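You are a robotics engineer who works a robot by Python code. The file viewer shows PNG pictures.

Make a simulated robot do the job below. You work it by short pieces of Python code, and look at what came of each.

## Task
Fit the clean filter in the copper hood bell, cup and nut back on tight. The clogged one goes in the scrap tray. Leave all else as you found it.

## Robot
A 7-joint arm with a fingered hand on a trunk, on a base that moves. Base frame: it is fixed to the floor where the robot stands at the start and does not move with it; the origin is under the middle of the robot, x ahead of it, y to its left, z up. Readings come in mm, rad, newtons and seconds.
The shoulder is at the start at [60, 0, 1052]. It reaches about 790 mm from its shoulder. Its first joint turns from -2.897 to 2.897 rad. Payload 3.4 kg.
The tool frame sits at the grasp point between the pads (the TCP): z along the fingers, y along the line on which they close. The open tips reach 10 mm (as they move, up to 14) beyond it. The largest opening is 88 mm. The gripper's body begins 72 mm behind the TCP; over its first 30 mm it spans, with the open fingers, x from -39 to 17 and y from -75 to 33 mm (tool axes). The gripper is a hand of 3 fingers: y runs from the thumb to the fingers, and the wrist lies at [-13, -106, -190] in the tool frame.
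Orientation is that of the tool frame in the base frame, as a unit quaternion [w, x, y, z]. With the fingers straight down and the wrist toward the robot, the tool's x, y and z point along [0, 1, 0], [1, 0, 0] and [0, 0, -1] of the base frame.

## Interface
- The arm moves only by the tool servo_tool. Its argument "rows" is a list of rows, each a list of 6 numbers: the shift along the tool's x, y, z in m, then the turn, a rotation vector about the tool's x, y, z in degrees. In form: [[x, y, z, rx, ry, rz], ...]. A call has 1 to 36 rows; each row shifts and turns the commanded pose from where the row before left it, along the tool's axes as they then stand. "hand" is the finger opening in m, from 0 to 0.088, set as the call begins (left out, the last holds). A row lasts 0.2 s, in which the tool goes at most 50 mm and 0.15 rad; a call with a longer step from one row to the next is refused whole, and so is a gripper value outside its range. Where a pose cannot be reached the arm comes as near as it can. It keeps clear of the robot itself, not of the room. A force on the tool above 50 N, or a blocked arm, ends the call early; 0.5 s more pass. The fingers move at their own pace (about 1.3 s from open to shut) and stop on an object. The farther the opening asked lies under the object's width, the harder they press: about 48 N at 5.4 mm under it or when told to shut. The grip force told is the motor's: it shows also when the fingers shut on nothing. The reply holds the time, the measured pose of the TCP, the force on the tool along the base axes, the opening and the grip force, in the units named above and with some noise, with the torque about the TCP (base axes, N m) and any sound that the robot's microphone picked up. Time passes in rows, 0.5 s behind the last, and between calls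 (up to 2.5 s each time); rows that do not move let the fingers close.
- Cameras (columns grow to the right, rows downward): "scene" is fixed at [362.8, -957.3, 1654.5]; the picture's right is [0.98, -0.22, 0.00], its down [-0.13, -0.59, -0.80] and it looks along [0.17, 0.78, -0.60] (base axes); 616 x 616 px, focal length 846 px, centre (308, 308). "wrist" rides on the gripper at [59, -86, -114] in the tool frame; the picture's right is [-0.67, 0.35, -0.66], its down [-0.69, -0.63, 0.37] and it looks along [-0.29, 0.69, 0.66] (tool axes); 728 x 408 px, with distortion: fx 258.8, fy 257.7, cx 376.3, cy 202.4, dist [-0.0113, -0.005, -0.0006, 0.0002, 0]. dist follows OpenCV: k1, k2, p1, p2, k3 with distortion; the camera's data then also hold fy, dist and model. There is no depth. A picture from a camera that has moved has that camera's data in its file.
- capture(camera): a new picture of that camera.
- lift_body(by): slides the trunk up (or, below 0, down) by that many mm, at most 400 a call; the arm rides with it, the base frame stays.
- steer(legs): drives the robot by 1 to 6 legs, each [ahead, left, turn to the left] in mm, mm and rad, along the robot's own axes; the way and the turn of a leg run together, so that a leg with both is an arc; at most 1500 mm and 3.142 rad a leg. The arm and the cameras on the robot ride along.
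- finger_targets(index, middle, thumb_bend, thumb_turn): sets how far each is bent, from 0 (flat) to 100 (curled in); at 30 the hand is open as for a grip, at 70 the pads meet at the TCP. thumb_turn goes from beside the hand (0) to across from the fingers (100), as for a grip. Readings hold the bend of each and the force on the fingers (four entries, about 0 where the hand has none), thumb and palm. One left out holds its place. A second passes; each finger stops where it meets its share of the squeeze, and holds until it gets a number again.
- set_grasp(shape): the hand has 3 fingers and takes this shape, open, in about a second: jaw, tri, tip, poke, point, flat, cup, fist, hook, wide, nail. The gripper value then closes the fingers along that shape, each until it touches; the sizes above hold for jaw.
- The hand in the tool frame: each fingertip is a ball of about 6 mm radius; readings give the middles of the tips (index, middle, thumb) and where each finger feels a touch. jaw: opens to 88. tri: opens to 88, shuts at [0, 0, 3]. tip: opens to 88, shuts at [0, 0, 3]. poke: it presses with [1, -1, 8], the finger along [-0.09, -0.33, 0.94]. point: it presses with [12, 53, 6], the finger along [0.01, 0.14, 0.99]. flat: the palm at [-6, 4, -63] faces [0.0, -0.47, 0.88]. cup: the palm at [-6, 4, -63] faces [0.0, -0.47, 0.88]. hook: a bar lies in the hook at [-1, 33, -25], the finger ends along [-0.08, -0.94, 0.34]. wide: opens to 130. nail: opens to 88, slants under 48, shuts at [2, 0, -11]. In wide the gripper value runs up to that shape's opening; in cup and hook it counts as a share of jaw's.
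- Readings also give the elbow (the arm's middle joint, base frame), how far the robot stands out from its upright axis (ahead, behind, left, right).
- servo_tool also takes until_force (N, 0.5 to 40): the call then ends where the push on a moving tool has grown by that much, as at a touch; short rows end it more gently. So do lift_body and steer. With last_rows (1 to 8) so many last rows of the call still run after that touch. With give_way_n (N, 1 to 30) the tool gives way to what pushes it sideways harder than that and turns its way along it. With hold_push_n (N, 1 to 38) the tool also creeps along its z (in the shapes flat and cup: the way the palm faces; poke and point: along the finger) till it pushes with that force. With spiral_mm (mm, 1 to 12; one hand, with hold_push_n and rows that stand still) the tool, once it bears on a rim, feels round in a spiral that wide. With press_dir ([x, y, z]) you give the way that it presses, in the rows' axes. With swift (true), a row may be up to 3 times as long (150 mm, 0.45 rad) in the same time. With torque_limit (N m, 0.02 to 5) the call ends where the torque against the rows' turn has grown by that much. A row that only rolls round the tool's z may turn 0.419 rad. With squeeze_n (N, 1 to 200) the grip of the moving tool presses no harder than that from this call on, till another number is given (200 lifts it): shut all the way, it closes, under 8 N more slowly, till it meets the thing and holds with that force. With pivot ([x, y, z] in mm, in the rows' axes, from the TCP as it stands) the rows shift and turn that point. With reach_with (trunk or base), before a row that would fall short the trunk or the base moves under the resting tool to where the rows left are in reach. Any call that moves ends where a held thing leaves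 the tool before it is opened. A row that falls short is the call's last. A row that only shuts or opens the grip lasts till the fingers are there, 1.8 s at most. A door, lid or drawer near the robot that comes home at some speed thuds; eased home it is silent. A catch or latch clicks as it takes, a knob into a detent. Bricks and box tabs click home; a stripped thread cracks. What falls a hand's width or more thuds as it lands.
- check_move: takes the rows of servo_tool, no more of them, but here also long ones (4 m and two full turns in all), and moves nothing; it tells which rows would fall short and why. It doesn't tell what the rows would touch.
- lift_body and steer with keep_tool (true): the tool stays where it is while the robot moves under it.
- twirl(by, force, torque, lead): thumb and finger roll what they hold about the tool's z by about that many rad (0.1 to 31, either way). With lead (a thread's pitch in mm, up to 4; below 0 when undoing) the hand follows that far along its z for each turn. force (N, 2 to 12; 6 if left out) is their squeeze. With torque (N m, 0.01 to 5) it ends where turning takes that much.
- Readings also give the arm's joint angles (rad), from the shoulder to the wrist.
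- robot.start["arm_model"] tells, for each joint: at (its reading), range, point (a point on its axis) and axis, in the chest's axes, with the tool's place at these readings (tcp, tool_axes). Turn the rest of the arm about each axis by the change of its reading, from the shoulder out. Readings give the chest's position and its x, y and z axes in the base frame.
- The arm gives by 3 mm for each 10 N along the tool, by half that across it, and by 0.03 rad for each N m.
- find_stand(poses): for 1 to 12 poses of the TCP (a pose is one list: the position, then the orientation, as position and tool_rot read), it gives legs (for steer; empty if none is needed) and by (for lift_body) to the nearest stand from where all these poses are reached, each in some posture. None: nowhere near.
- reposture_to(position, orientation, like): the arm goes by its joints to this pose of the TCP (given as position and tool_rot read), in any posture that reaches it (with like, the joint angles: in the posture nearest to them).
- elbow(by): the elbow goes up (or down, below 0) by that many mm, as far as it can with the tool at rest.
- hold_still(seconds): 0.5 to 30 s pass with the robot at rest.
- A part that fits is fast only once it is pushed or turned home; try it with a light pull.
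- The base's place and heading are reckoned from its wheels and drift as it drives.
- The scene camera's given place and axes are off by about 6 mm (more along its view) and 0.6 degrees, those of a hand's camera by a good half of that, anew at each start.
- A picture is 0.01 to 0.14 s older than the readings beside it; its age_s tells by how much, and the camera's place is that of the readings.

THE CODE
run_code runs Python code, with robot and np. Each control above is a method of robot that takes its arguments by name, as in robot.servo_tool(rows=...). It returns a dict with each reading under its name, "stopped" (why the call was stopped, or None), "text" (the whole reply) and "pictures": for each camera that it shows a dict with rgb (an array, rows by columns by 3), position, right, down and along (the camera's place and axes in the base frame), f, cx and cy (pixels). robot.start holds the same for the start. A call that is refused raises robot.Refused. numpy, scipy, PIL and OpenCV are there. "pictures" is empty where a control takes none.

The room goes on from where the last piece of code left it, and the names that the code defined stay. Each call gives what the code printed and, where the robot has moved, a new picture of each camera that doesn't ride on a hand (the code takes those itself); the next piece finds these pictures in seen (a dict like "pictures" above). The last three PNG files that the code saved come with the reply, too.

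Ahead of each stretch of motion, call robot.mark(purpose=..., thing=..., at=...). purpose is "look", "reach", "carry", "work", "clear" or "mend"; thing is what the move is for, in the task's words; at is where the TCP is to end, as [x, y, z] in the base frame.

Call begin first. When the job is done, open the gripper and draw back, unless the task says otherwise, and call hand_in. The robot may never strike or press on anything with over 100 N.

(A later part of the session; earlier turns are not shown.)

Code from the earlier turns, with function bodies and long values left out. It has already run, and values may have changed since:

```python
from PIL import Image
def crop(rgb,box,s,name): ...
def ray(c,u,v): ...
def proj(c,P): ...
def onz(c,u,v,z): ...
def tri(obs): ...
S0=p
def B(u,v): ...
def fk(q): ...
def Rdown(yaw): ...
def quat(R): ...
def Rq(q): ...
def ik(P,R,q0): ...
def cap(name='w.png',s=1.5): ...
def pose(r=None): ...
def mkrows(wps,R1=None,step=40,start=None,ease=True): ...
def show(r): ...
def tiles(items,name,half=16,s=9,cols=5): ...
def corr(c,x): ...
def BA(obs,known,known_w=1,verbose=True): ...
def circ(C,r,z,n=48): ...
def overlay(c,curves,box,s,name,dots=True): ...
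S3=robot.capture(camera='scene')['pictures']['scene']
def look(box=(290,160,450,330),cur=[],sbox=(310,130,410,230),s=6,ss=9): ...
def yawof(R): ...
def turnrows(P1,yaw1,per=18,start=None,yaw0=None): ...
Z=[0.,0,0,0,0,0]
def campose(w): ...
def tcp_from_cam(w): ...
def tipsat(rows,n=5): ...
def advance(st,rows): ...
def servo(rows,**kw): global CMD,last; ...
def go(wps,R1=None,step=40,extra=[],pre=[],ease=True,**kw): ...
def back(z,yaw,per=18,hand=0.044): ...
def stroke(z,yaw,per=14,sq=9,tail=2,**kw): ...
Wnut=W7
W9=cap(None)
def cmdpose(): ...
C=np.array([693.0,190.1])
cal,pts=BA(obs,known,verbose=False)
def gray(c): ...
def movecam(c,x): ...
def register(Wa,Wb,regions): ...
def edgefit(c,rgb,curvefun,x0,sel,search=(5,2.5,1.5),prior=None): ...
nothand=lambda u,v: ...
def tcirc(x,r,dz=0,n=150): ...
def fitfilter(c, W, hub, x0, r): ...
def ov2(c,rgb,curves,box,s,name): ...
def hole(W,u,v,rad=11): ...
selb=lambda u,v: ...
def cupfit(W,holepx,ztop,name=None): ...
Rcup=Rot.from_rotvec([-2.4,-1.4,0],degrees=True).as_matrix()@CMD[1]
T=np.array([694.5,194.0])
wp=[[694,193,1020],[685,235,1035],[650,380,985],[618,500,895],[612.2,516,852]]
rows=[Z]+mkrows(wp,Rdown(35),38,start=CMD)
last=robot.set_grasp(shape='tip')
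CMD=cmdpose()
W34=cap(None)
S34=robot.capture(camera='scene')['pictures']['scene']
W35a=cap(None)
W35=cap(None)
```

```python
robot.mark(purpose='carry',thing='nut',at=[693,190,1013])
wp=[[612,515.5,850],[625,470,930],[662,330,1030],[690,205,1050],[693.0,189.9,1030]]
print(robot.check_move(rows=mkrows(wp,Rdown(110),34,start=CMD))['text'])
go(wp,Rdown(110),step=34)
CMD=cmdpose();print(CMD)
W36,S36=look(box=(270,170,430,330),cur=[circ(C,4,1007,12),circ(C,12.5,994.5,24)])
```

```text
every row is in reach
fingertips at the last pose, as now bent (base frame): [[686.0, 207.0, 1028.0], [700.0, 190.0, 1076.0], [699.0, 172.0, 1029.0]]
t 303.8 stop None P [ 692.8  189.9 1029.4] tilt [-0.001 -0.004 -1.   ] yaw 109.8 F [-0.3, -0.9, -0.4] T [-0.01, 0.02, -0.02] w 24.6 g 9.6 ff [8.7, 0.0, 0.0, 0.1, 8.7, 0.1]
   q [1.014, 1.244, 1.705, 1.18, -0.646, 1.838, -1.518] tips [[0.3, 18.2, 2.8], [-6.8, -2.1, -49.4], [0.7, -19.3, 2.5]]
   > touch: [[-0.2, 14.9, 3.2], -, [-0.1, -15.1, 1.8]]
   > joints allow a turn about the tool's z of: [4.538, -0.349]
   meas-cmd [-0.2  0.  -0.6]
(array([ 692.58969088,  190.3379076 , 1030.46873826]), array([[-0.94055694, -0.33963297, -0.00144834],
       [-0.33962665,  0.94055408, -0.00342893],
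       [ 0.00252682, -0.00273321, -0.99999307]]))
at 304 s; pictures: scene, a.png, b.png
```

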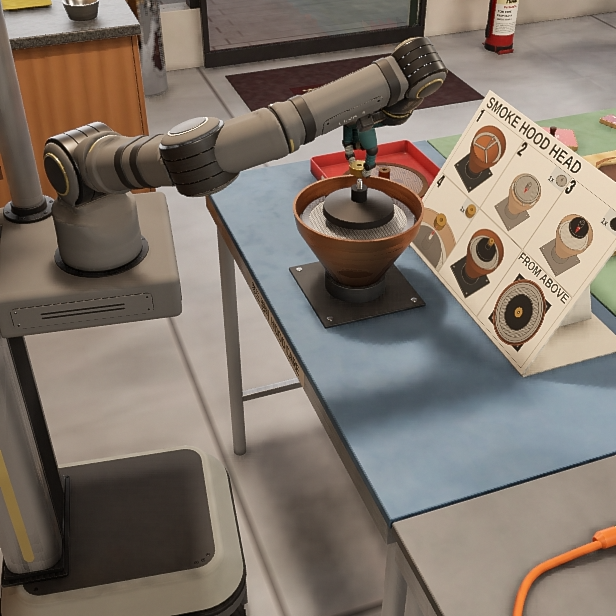

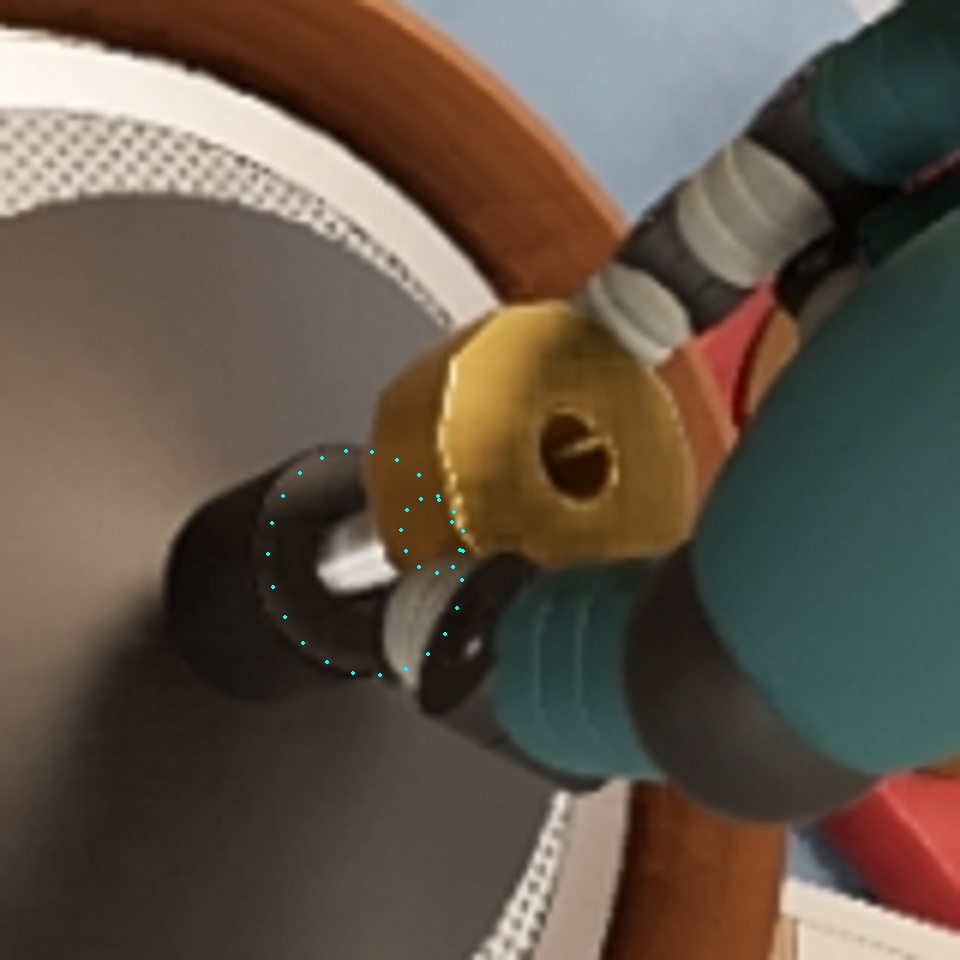

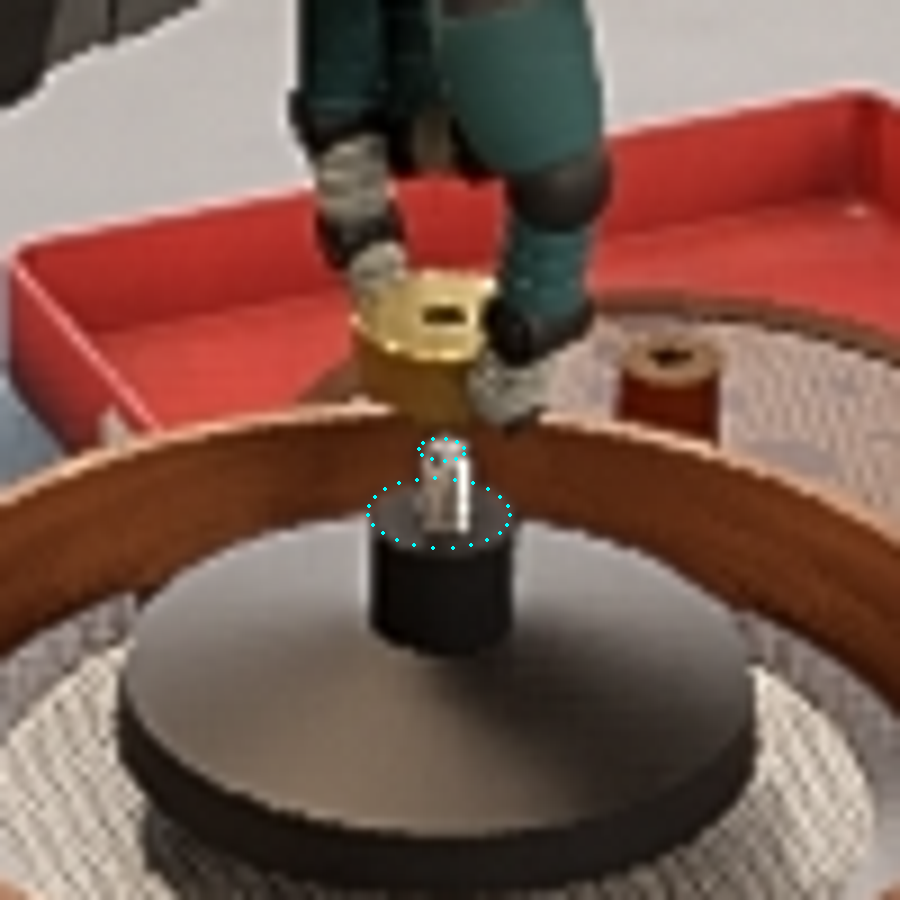

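```python
c=corr(W36,cal)
a=onz(c,366.2,246.2,1034.3);b=onz(c,270+352.5/6,170+559/6,994.7);print(a,b,b-a, last['elbow'])
c0=corr(Wnut,cal)
print('when it came off',onz(c0,365.7,246.2,1021.1))
print(robot.check_move(rows=[[0,0,0.017,0,0,0]]+[[0,0,0,0,0,15.]]*12)['text'])
tiles([('off stud',Wnut,366,246),('now',W36,366,246)],'c.png',half=45,s=6,cols=2)
```

```text
[ 690.6215827   188.86152633 1034.3       ] [691.7093716  188.19148164 994.7       ] [  1.0877889   -0.67004469 -39.6       ] [445.0, 61.0, 1138.3]
when it came off [ 690.75318409  189.4168098  1021.1       ]
every row is in reach
fingertips at the last pose, as now bent (base frame): [[698.0, 173.0, 1011.0], [685.0, 190.0, 1063.0], [686.0, 208.0, 1012.0]]
at 304 s; pictures: scene, c.png
```

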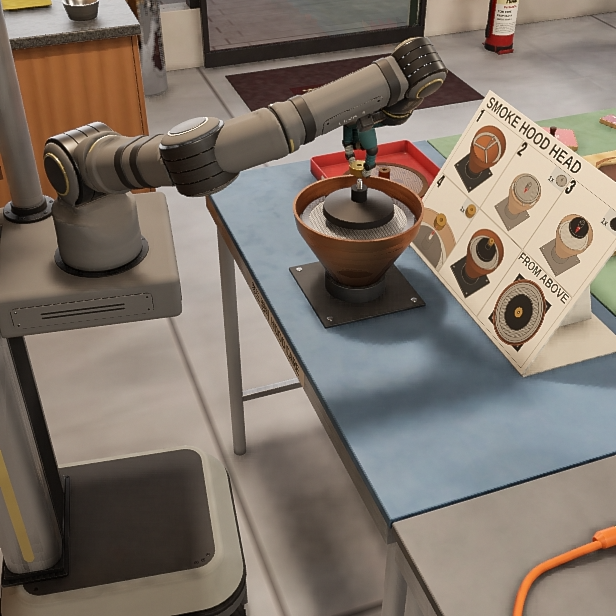

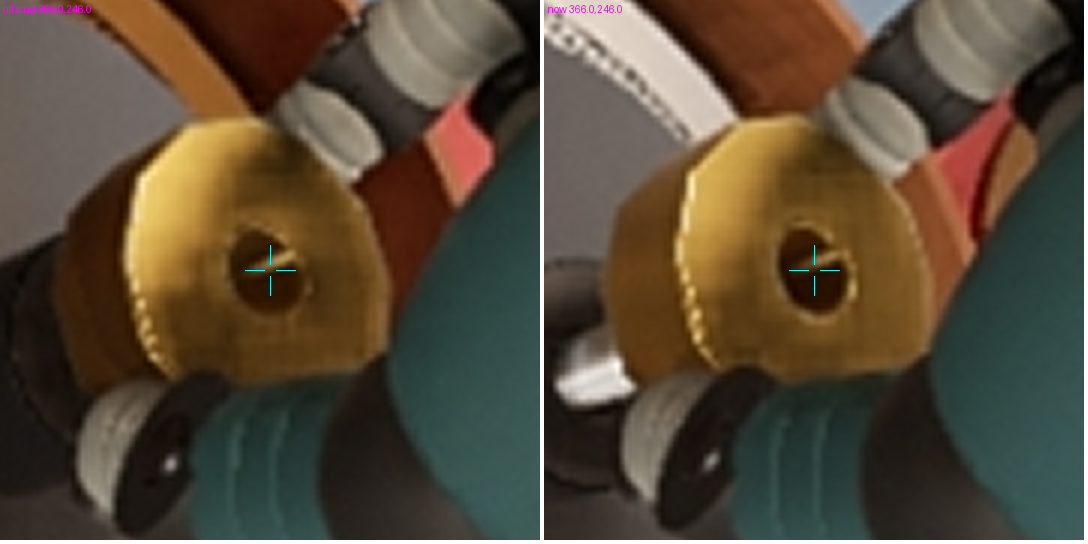

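```python
go([[693.2,190.0,1026],[693.2,190.0,1008]],Rdown(110),step=3,until_force=3)
W37,S37=look(box=(270,170,430,330),cur=[circ(C,16,1012,24)])
```

```text
t 306.0 stop stopped in row 9: the force on the tool changed by as much as was asked; the commanded pose now lies on the row's line, as far along as the tool got P [ 692.8  189.9 1014.5] tilt [-0.002 -0.002 -1.   ] yaw 109.8 F [1.2, -0.5, -0.1] T [0.03, 0.05, -0.03] w 23.8 g 10.2 ff [9.0, 0.1, 0.0, 0.0, 9.1, 0.1]
   q [1.03, 1.272, 1.691, 1.218, -0.665, 1.805, -1.527] tips [[0.3, 18.2, 2.8], [-6.8, -2.1, -49.4], [-1.0, -19.3, 2.2]]
   > touch: [[-0.1, 13.9, 2.7], -, [-1.1, -14.9, 2.4]]
   > joints allow a turn about the tool's z of: [4.712, -0.349]
   > stopped in row 9: the force on the tool changed by as much as was asked; the commanded pose now lies on the row's line, as far along as the tool got
   resync [ 693.   189.9 1013.7] [-0.002 -0.002 -1.   ]
at 306 s; pictures: scene, a.png, b.png
```

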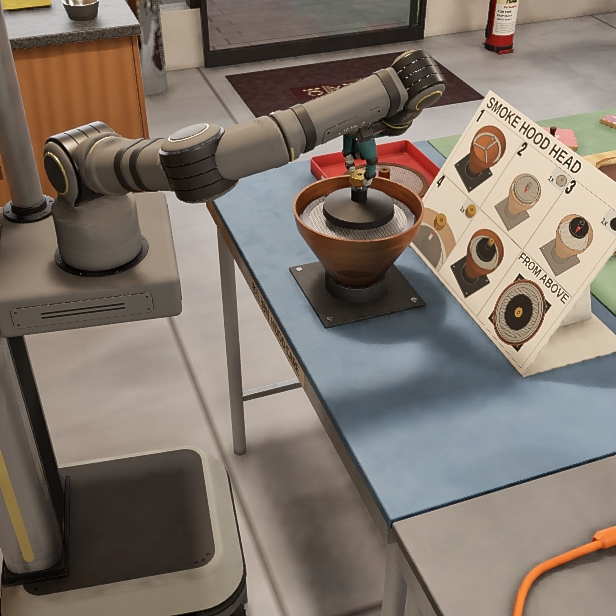

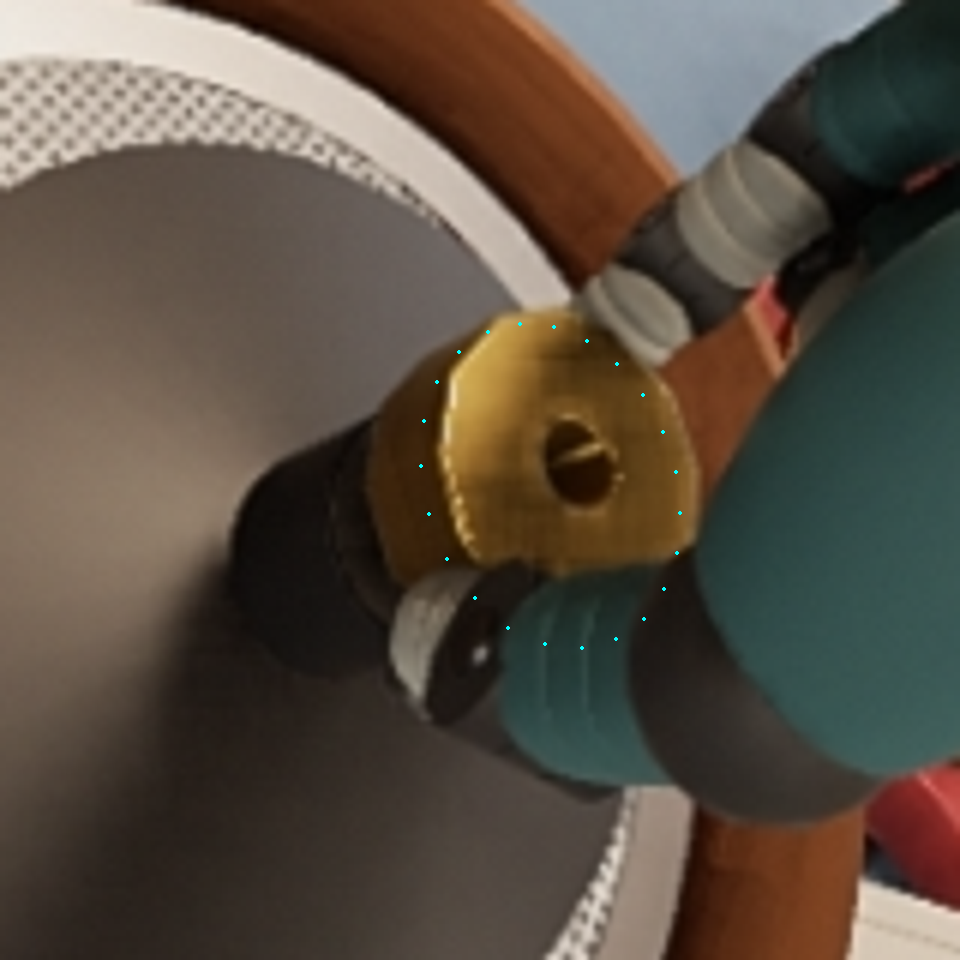

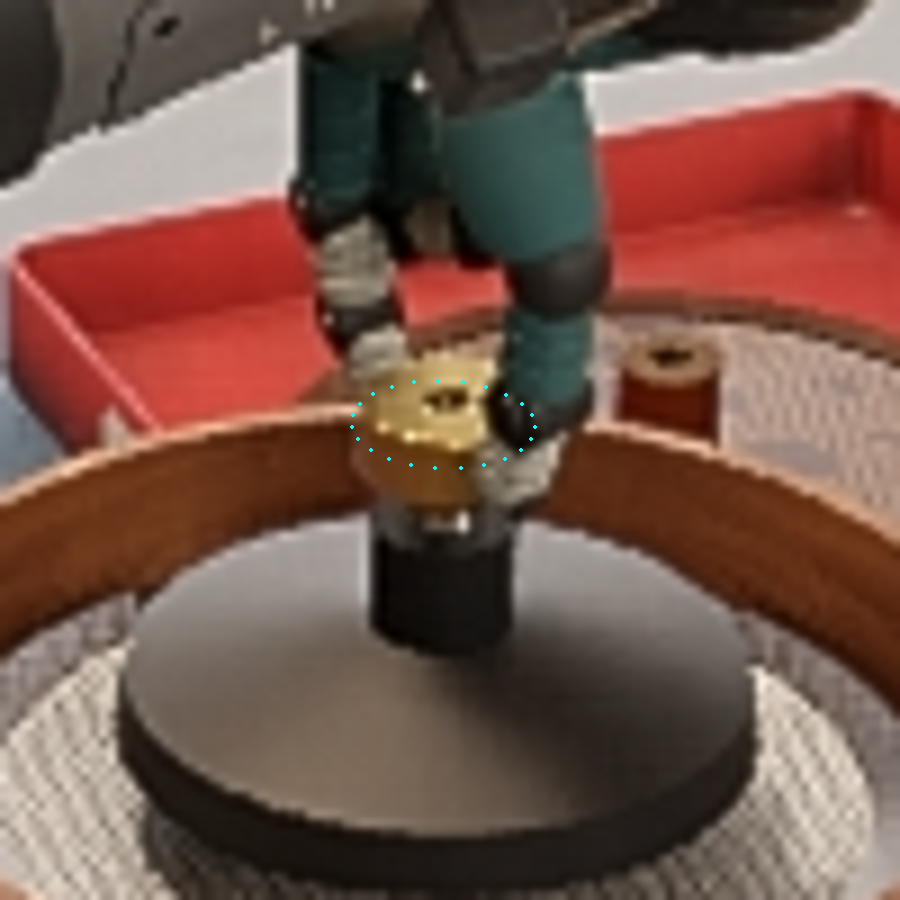

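```python
C=np.array([693.0,190.0])
robot.mark(purpose='work',thing='nut',at=[C[0],C[1],1008.5])
rows=turnrows([C[0],C[1],CMD[0][2]-0.6],-70,13,start=CMD)+[Z,Z]
servo(rows,hold_push_n=3,torque_limit=0.25)
print(last['elbow'])
W38,S38=look(box=(270,170,430,330),cur=[circ(C,16,1012,24)])
```

```text
t 309.6 stop None P [ 692.6  188.9 1012.3] tilt [ 0.009  0.008 -1.   ] yaw -70.0 F [0.9, 0.4, 1.9] T [-0.01, -0.02, 0.01] w 24.4 g 10.0 ff [9.8, 0.1, 0.0, 0.0, 9.0, 0.0]
   q [2.108, -0.236, 2.098, 1.885, -0.492, 0.963, 1.503] tips [[0.3, 18.2, 2.8], [-6.8, -2.1, -49.4], [-0.3, -18.6, 1.7]]
   > mean force: [0.46, 0.13, 2.51]
   > touch: [[0.1, 15.0, 3.1], -, [-0.2, -14.7, 2.1]]
   > joints allow a turn about the tool's z of: [1.571, -3.665]
   resync [ 693.2  189.7 1011.6] [ 0.01   0.007 -1.   ]
[349.6, 301.8, 1299.4]
at 310 s; pictures: scene, a.png, b.png
```

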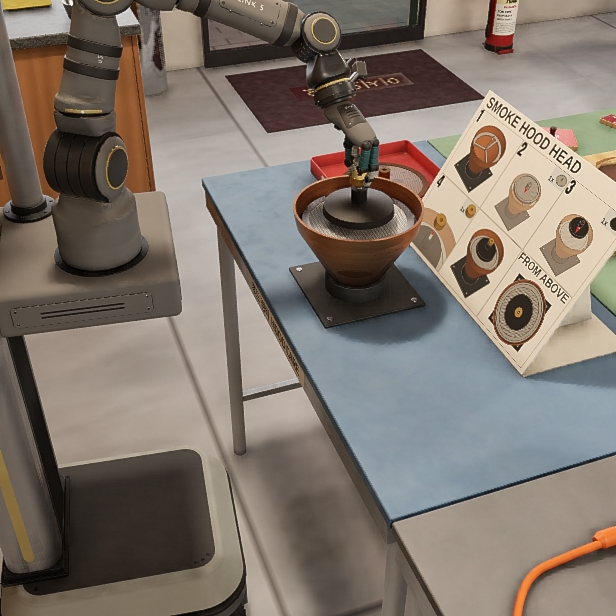

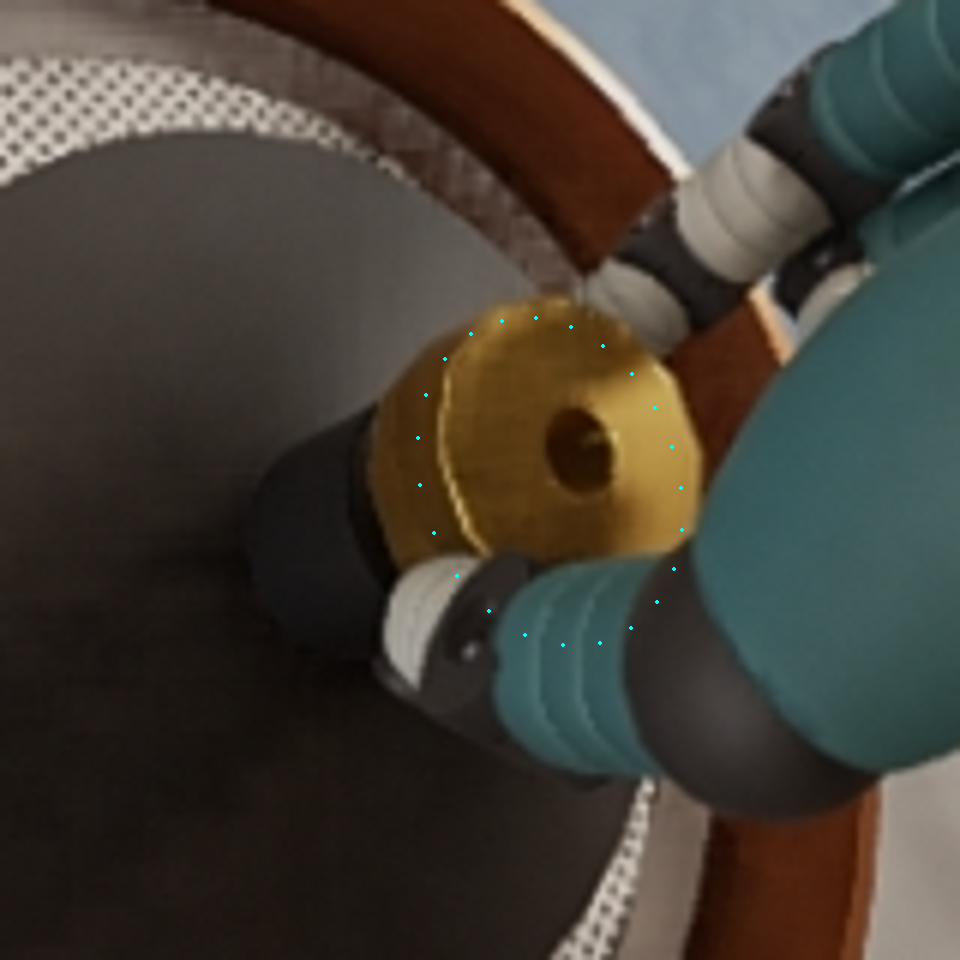

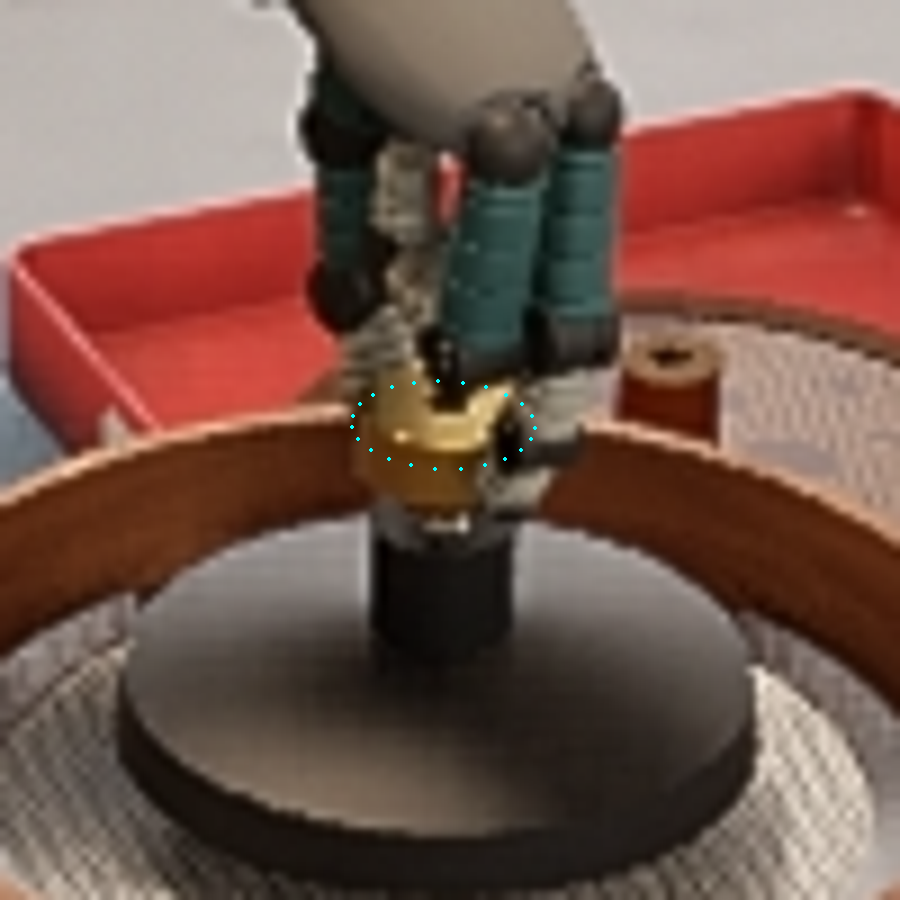

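```python
def nutv(S):
    return S
back(1012.6,110)
Sx1=robot.capture(camera='scene')['pictures']['scene']
servo([Z]+turnrows([C[0],C[1],1011.3],-70,14,start=CMD),hand=0.0,squeeze_n=10,hold_push_n=2.5,torque_limit=0.25)
back(1012.0,110)
Sx2=robot.capture(camera='scene')['pictures']['scene']
tiles([('start',S37,359.3,177.2),('half',Sx1,359.3,177.2),('one',Sx2,359.3,177.2),('as found',S3,359.3,177.2)],'c.png',half=18,s=12,cols=2)
```

```text
t 313.6 stop None P [ 692.3  189.  1012.6] tilt [-0.009 -0.004 -1.   ] yaw 110.5 F [0.1, 0.1, -1.0] T [0.01, 0.02, 0.01] w 43.1 g 0.0 ff [0.0, 0.1, 0.0, 0.0, 0.0, 0.1]
   q [1.021, 1.241, 1.646, 1.206, -0.628, 1.801, -1.555] tips [[-0.2, 27.9, 3.8], [-7.3, -2.6, -39.7], [0.3, -27.7, 2.3]]
   > joints allow a turn about the tool's z of: [4.712, -0.349]
   meas-cmd [-0.7 -1.   0. ]
t 318.5 stop None P [ 692.8  188.6 1011. ] tilt [-0.004 -0.001 -1.   ] yaw -70.1 F [3.6, -2.2, 3.1] T [-0.01, 0.0, 0.01] w 23.0 g 10.3 ff [11.6, 0.1, 0.0, 0.1, 8.5, 0.1]
   q [2.138, -0.248, 2.126, 1.871, -0.485, 0.981, 1.491] tips [[0.4, 18.0, 4.0], [-7.0, -2.0, -49.0], [-1.0, -19.3, 2.2]]
   > touch: [[-0.2, 14.6, 3.7], -, [-0.2, -15.3, 1.8]]
   > joints allow a turn about the tool's z of: [1.571, -3.665]
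   resync [ 693.2  189.5 1008.8] [-0.004  0.    -1.   ]
t 322.6 stop None P [ 693.2  190.1 1011.5] tilt [-0.002 -0.002 -1.   ] yaw 110.1 F [0.4, 0.5, -1.0] T [-0.01, -0.02, 0.0] w 43.9 g 0.0 ff [0.0, 0.1, 0.0, 0.0, 0.1, 0.0]
   q [1.033, 1.23, 1.634, 1.222, -0.611, 1.78, -1.562] tips [[-1.0, 28.0, 2.9], [-6.8, -3.8, -39.7], [-0.2, -29.1, 2.5]]
   > joints allow a turn about the tool's z of: [4.712, -0.349]
   meas-cmd [ 0.2  0.1 -0.5]
at 323 s; pictures: scene, c.png
```

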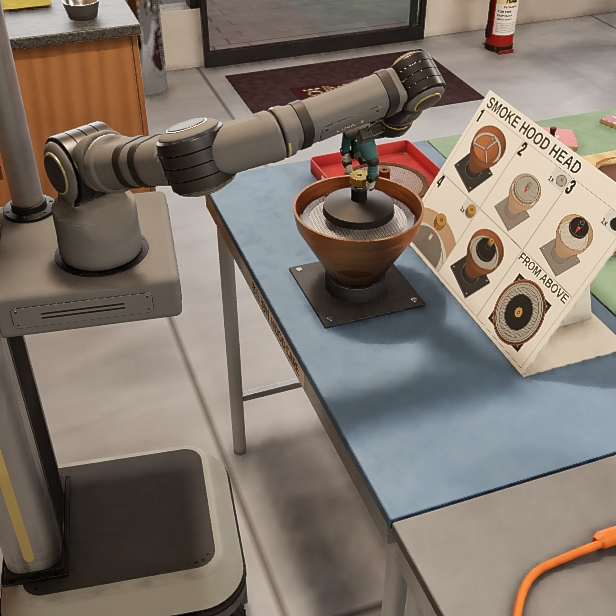

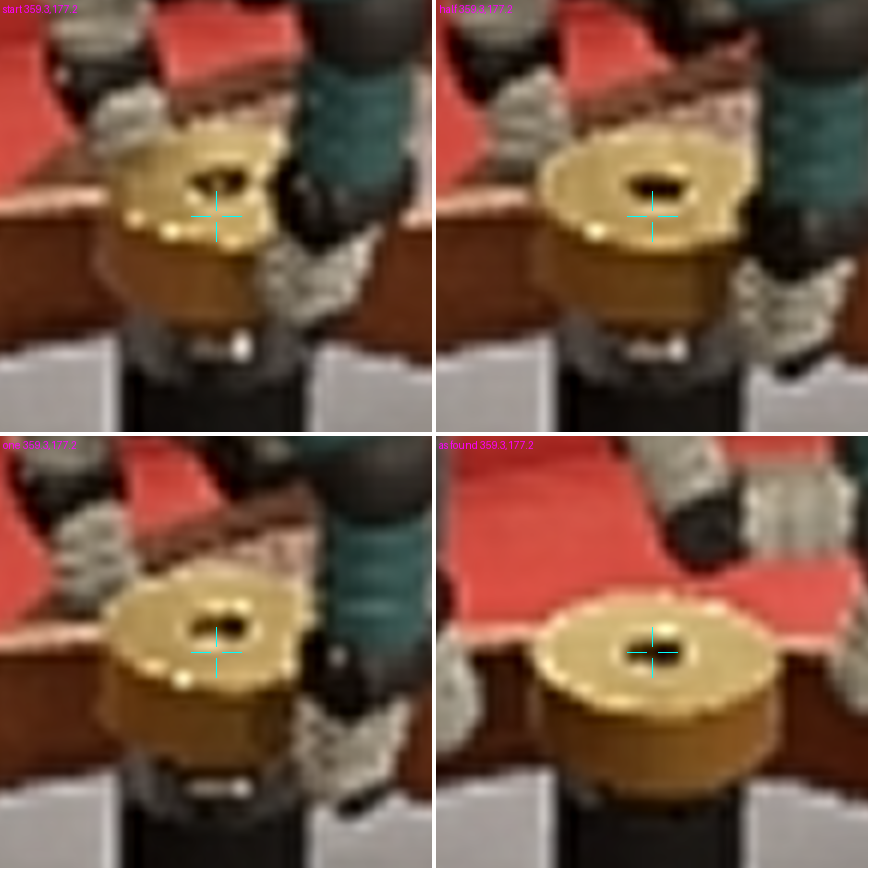

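```python
zn=1012.0
for i in range(6):
    servo([Z]+turnrows([C[0],C[1],zn-0.9],-70,14,start=CMD),hand=0.0,squeeze_n=11,torque_limit=0.2)
    if last['stopped']: break
    zn-=0.6
    back(zn,110)
print(i,zn)
Sx3=robot.capture(camera='scene')['pictures']['scene']
tiles([('now',Sx3,359.3,177.2),('as found',S3,359.3,177.2)],'c.png',half=18,s=12,cols=2)
```

```text
t 327.1 stop None P [ 693.4  190.  1010.8] tilt [ 0.  0. -1.] yaw -70.0 F [1.8, -2.1, 0.9] T [0.0, -0.04, 0.05] w 25.7 g 11.0 ff [12.0, 0.0, 0.0, 0.0, 9.5, 0.0]
   q [2.126, -0.241, 2.119, 1.88, -0.497, 0.976, 1.503] tips [[0.0, 17.4, 3.2], [-7.3, -0.4, -49.4], [1.4, -18.3, 2.4]]
   > touch: [[0.2, 14.7, 3.5], -, [1.0, -13.9, 1.6]]
   > joints allow a turn about the tool's z of: [1.571, -3.665]
   meas-cmd [ 0.4  0.  -0.3]
t 331.3 stop None P [ 693.9  190.1 1010.7] tilt [-0.002 -0.    -1.   ] yaw 110.0 F [0.9, -0.1, 1.0] T [-0.02, 0.03, -0.01] w 44.3 g 0.1 ff [0.1, 0.0, 0.0, 0.0, 0.0, 0.0]
   q [1.03, 1.216, 1.616, 1.213, -0.595, 1.778, -1.573] tips [[-0.4, 28.3, 3.2], [-6.7, -3.6, -39.5], [-0.1, -29.3, 1.6]]
   > joints allow a turn about the tool's z of: [4.712, -0.524]
   meas-cmd [ 0.9  0.1 -0.7]
t 335.8 stop None P [ 693.7  189.4 1011.3] tilt [ 0.001 -0.004 -1.   ] yaw -70.1 F [2.0, -2.8, 0.8] T [0.01, -0.01, 0.03] w 24.5 g 11.0 ff [12.2, 0.0, 0.1, 0.1, 8.8, 0.1]
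   q [2.157, -0.239, 2.154, 1.878, -0.504, 0.979, 1.515] tips [[-0.6, 18.6, 3.6], [-7.5, -1.5, -49.0], [0.2, -19.1, 2.3]]
   > touch: [[-1.0, 14.3, 2.9], -, [0.7, -13.9, 2.0]]
   > joints allow a turn about the tool's z of: [1.571, -3.665]
   meas-cmd [ 0.7 -0.6  0.8]
t 339.7 stop None P [ 693.1  190.9 1011.2] tilt [-0.002  0.002 -1.   ] yaw 109.9 F [-0.5, 1.0, -0.3] T [0.03, 0.04, -0.02] w 43.6 g 0.0 ff [0.0, 0.0, 0.1, 0.0, 0.0, 0.0]
   q [1.035, 1.237, 1.637, 1.225, -0.616, 1.778, -1.559] tips [[0.0, 27.4, 2.7], [-8.4, -4.3, -40.8], [0.1, -29.2, 1.9]]
   > joints allow a turn about the tool's z of: [4.712, -0.524]
   meas-cmd [0.1 0.9 0.4]
t 343.8 stop None P [ 691.5  190.4 1008.8] tilt [ 0.003 -0.004 -1.   ] yaw -70.4 F [3.7, -1.9, 1.3] T [-0.03, 0.0, 0.01] w 23.8 g 10.7 ff [11.5, 0.0, 0.0, 0.0, 8.3, 0.0]
   q [2.157, -0.236, 2.159, 1.881, -0.515, 0.977, 1.527] tips [[-0.2, 18.3, 4.5], [-7.3, -0.7, -49.2], [0.7, -18.8, 2.3]]
   > touch: [[0.7, 14.9, 3.3], -, [0.7, -14.8, 2.6]]
   > joints allow a turn about the tool's z of: [1.571, -3.665]
   meas-cmd [-1.5  0.4 -1.1]
t 348.1 stop None P [ 693.   190.  1007.4] tilt [-0.006 -0.003 -1.   ] yaw 109.8 F [0.8, 0.6, 0.6] T [0.0, 0.0, -0.02] w 44.7 g 0.0 ff [0.0, 0.0, 0.0, 0.0, 0.0, 0.1]
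   q [1.037, 1.222, 1.611, 1.23, -0.599, 1.765, -1.571] tips [[0.9, 27.9, 4.6], [-6.8, -3.2, -39.6], [-0.1, -29.4, 3.7]]
   > joints allow a turn about the tool's z of: [4.712, -0.524]
   meas-cmd [ 0.   0.  -2.8]
t 352.4 stop None P [ 694.5  189.8 1006.1] tilt [ 0.007 -0.003 -1.   ] yaw -70.3 F [2.6, -2.4, 1.6] T [0.01, -0.01, 0.02] w 24.1 g 11.4 ff [12.3, 0.0, 0.0, 0.0, 9.6, 0.0]
   q [2.166, -0.241, 2.164, 1.881, -0.511, 0.97, 1.525] tips [[0.1, 17.9, 2.7], [-7.0, -2.4, -49.1], [0.8, -19.3, 1.1]]
   > touch: [[0.4, 14.5, 2.8], -, [0.6, -15.0, 1.8]]
   > joints allow a turn about the tool's z of: [1.571, -3.665]
   meas-cmd [ 1.5 -0.2 -3.2]
t 356.3 stop None P [ 693.8  190.1 1007.2] tilt [-0.004 -0.003 -1.   ] yaw 109.7 F [0.4, -0.7, -0.1] T [0.07, 0.02, -0.02] w 44.5 g 0.0 ff [0.0, 0.1, 0.1, 0.0, 0.1, 0.1]
   q [1.037, 1.216, 1.607, 1.23, -0.593, 1.765, -1.571] tips [[0.4, 28.2, 4.1], [-7.4, -3.2, -40.2], [1.5, -29.1, 1.2]]
   > joints allow a turn about the tool's z of: [4.712, -0.524]
   meas-cmd [ 0.8  0.1 -2.4]
t 360.6 stop None P [ 694.1  189.6 1007.1] tilt [-0.001 -0.004 -1.   ] yaw -70.3 F [4.5, -2.8, 2.1] T [-0.02, -0.02, 0.03] w 22.9 g 11.2 ff [12.9, 0.1, 0.1, 0.0, 9.0, 0.0]
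   q [2.145, -0.253, 2.138, 1.88, -0.494, 0.97, 1.511] tips [[0.0, 17.8, 3.9], [-7.1, -2.2, -48.7], [0.4, -19.1, 2.0]]
   > touch: [[0.1, 15.5, 3.5], -, [0.5, -15.3, 1.7]]
   > joints allow a turn about the tool's z of: [1.571, -3.665]
   meas-cmd [ 1.1 -0.4 -1.6]
t 365.2 stop None P [ 692.7  191.  1004.8] tilt [-0.002 -0.002 -1.   ] yaw 109.9 F [0.4, -0.8, 1.0] T [0.03, -0.03, -0.01] w 43.5 g 0.1 ff [0.0, 0.0, 0.0, 0.1, 0.0, 0.0]
   q [1.038, 1.222, 1.613, 1.234, -0.6, 1.763, -1.574] tips [[0.3, 28.1, 3.1], [-7.1, -2.9, -40.2], [0.0, -28.2, 2.2]]
   > joints allow a turn about the tool's z of: [4.712, -0.524]
   meas-cmd [-0.3  1.  -4.2]
t 369.8 stop None P [ 694.1  188.6 1005.5] tilt [ 0.    -0.002 -1.   ] yaw -70.3 F [2.8, -1.6, 0.5] T [-0.05, -0.02, 0.04] w 23.9 g 10.9 ff [11.9, 0.0, 0.1, 0.0, 8.8, 0.0]
   q [2.178, -0.243, 2.18, 1.885, -0.513, 0.97, 1.529] tips [[0.2, 18.0, 3.2], [-7.2, -1.7, -48.9], [-0.4, -19.1, 2.3]]
   > touch: [[0.0, 15.1, 3.9], -, [1.5, -15.2, 2.0]]
   > joints allow a turn about the tool's z of: [1.571, -3.665]
   meas-cmd [ 1.1 -1.4 -2.6]
t 373.6 stop None P [ 692.2  189.9 1004.4] tilt [-0.006 -0.003 -1.   ] yaw 109.9 F [-0.5, 0.6, 0.1] T [0.07, 0.0, 0.01] w 44.3 g 0.0 ff [0.0, 0.1, 0.1, 0.0, 0.0, 0.0]
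   q [1.038, 1.196, 1.569, 1.232, -0.562, 1.749, -1.595] tips [[0.6, 28.1, 4.0], [-8.1, -2.9, -40.1], [-0.3, -28.7, 1.8]]
   > joints allow a turn about the tool's z of: [4.712, -0.524]
   meas-cmd [-0.8 -0.1 -4. ]
5 1008.3999999999999
at 374 s; pictures: scene, c.png
```

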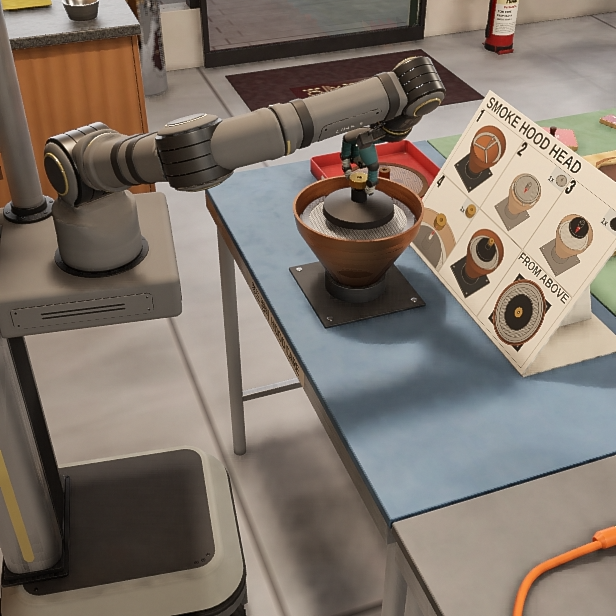

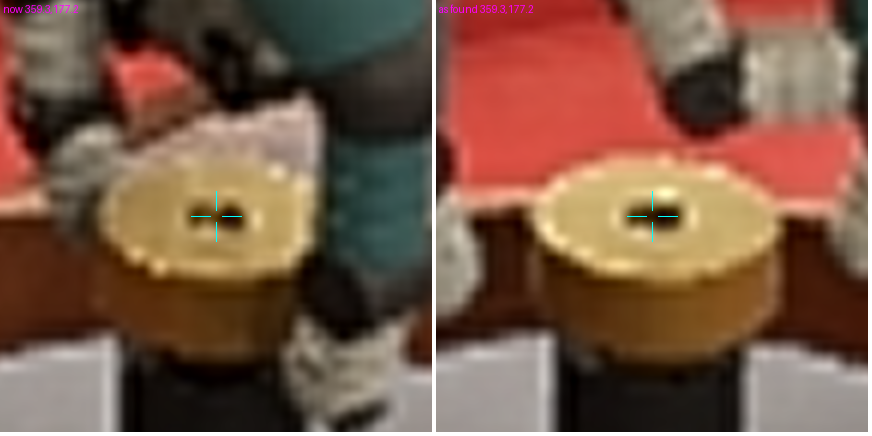

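```python
CMD=cmdpose();print(CMD[0])
go([[C[0],C[1],1008.5]],Rdown(110),step=5)
servo([Z]+turnrows([C[0],C[1],1008.0],-70,8,start=CMD),hand=0.0,squeeze_n=17,torque_limit=0.35)
W39,S39=look(box=(270,170,430,330),cur=[circ(C,16,1012,24)])
```

```text
[ 692.83600782  189.76248953 1004.83427511]
t 374.2 stop None P [ 692.8  190.1 1008.7] tilt [ 0.005 -0.003 -1.   ] yaw 109.8 F [0.5, -1.0, -0.8] T [-0.02, -0.02, 0.01] w 44.3 g 0.1 ff [0.0, 0.0, 0.1, 0.0, 0.0, 0.0]
   q [1.042, 1.185, 1.574, 1.234, -0.56, 1.747, -1.595] tips [[0.6, 28.1, 4.0], [-8.1, -2.9, -40.1], [-0.3, -28.7, 1.8]]
   > joints allow a turn about the tool's z of: [4.712, -0.524]
   meas-cmd [-0.2  0.1  0.2]
t 379.5 stop stopped in row 16: the torque grew by the amount asked; the commanded pose is now the measured one P [ 693.9  191.  1008.7] tilt [ 0.011  0.003 -1.   ] yaw 4.2 F [1.6, 0.0, -0.2] T [0.02, -0.03, 0.35] w 21.6 g 17.6 ff [20.7, 0.0, 0.0, 0.0, 19.3, 0.1]
   q [1.848, 0.379, 1.758, 2.091, -0.436, 0.501, 0.044] tips [[1.5, 17.1, 4.3], [-8.2, -2.9, -49.8], [-2.8, -18.7, 3.3]]
   > touch: [[1.1, 15.3, 4.2], -, [-1.1, -15.1, 1.7]]
   > joints allow a turn about the tool's z of: [2.967, -2.269]
   > stopped in row 16: the torque grew by the amount asked; the commanded pose is now the measured one
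   resync [ 693.2  190.7 1008.8] [ 0.011  0.004 -1.   ]
at 380 s; pictures: scene, a.png, b.png
```

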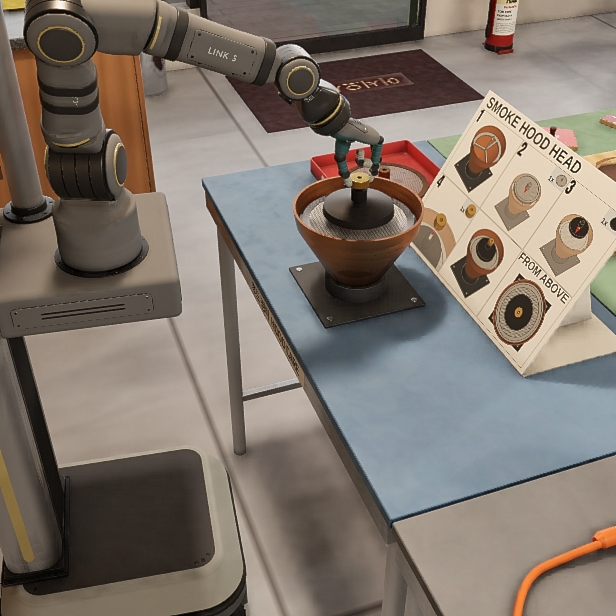

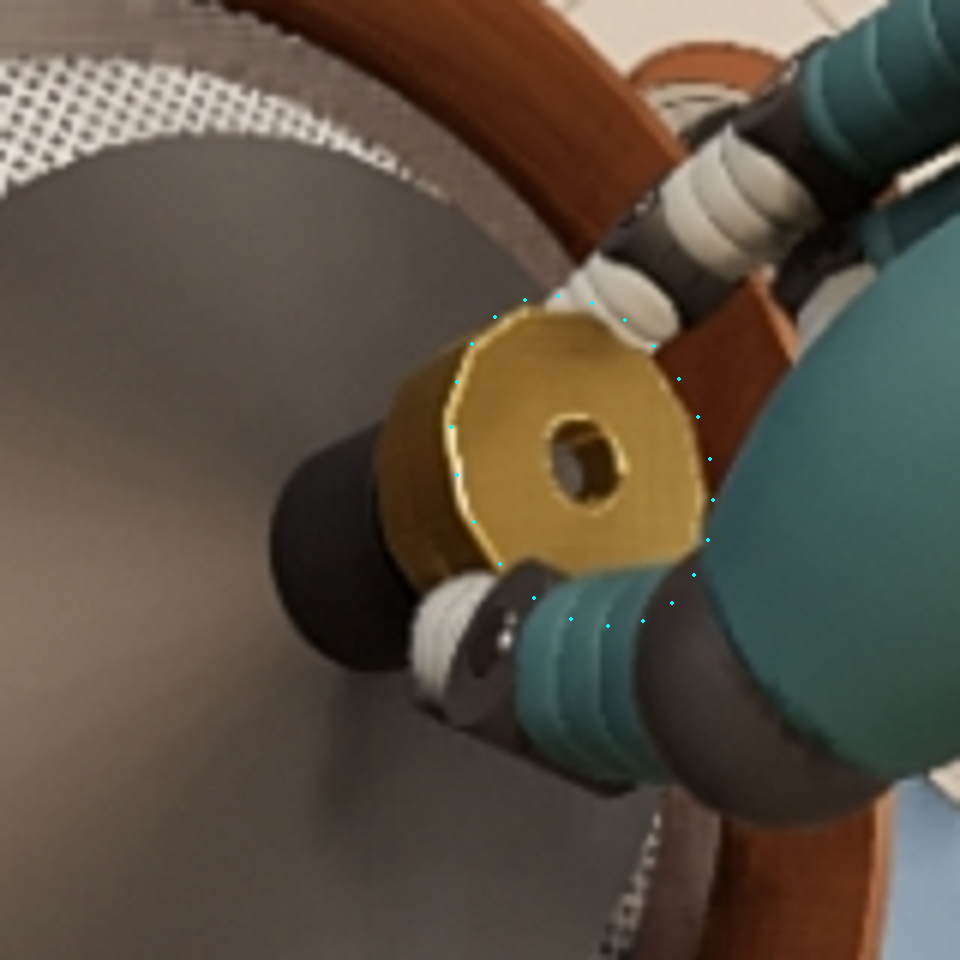

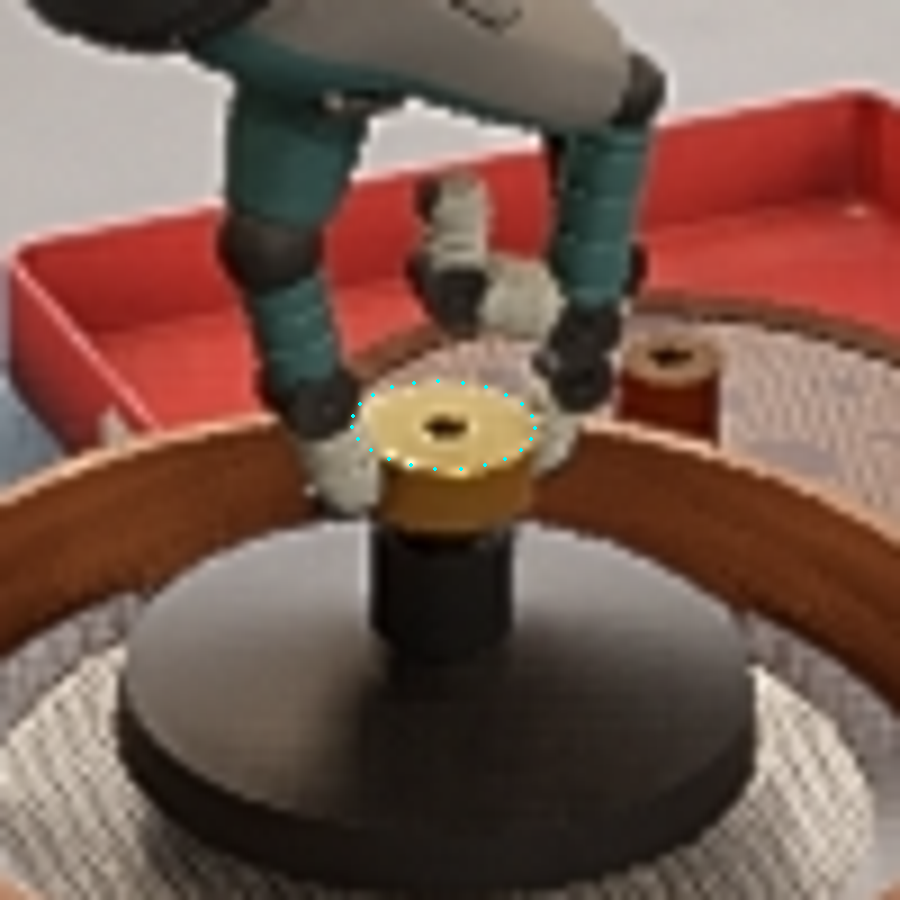

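```python
robot.mark(purpose='clear',thing='nut',at=[560,190,1130])
wp=[[693,190.5,1045],[660,190,1100],[560,190,1130]]
rows=[Z]+mkrows(wp,Rdown(0),30,start=CMD)
print(robot.check_move(rows=rows)['text'])
servo(rows,hand=0.088)
W40=cap('w.png',s=1.8);S40=robot.capture(camera='scene')['pictures']['scene']
a=Image.fromarray(S40['rgb']).crop((250,125,470,335)).resize((660,630),Image.LANCZOS);b=Image.fromarray(S0['rgb']).crop((250,125,470,335)).resize((660,630),Image.LANCZOS)
o=Image.new('RGB',(1320,630));o.paste(a,(0,0));o.paste(b,(660,0));o.save('b.png')
tiles([('now',S40,359.3,177.2),('as found',S0,359.3,177.2)],'c.png',half=24,s=10,cols=2)
```

```text
every row is in reach
fingertips at the last pose, as now bent (base frame): [[577.0, 193.0, 1127.0], [559.0, 183.0, 1180.0], [541.0, 188.0, 1129.0]]
t 384.2 stop None P [ 560.4  192.2 1130.8] tilt [-0.006 -0.003 -1.   ] yaw 0.2 F [0.0, -0.1, -0.2] T [-0.02, 0.02, 0.0] w 86.1 g 0.0 ff [0.0, 0.0, 0.1, 0.0, 0.0, 0.0]
   q [2.354, 0.888, 2.548, 2.166, -0.654, 1.141, 0.325] tips [[0.0, 48.5, 1.8], [-7.9, -3.1, -40.0], [-0.2, -49.3, 1.0]]
   > joints allow a turn about the tool's z of: [2.443, -2.094]
   meas-cmd [0.4 2.2 0.8]
at 384 s; pictures: scene, w.png, b.png, c.png
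```

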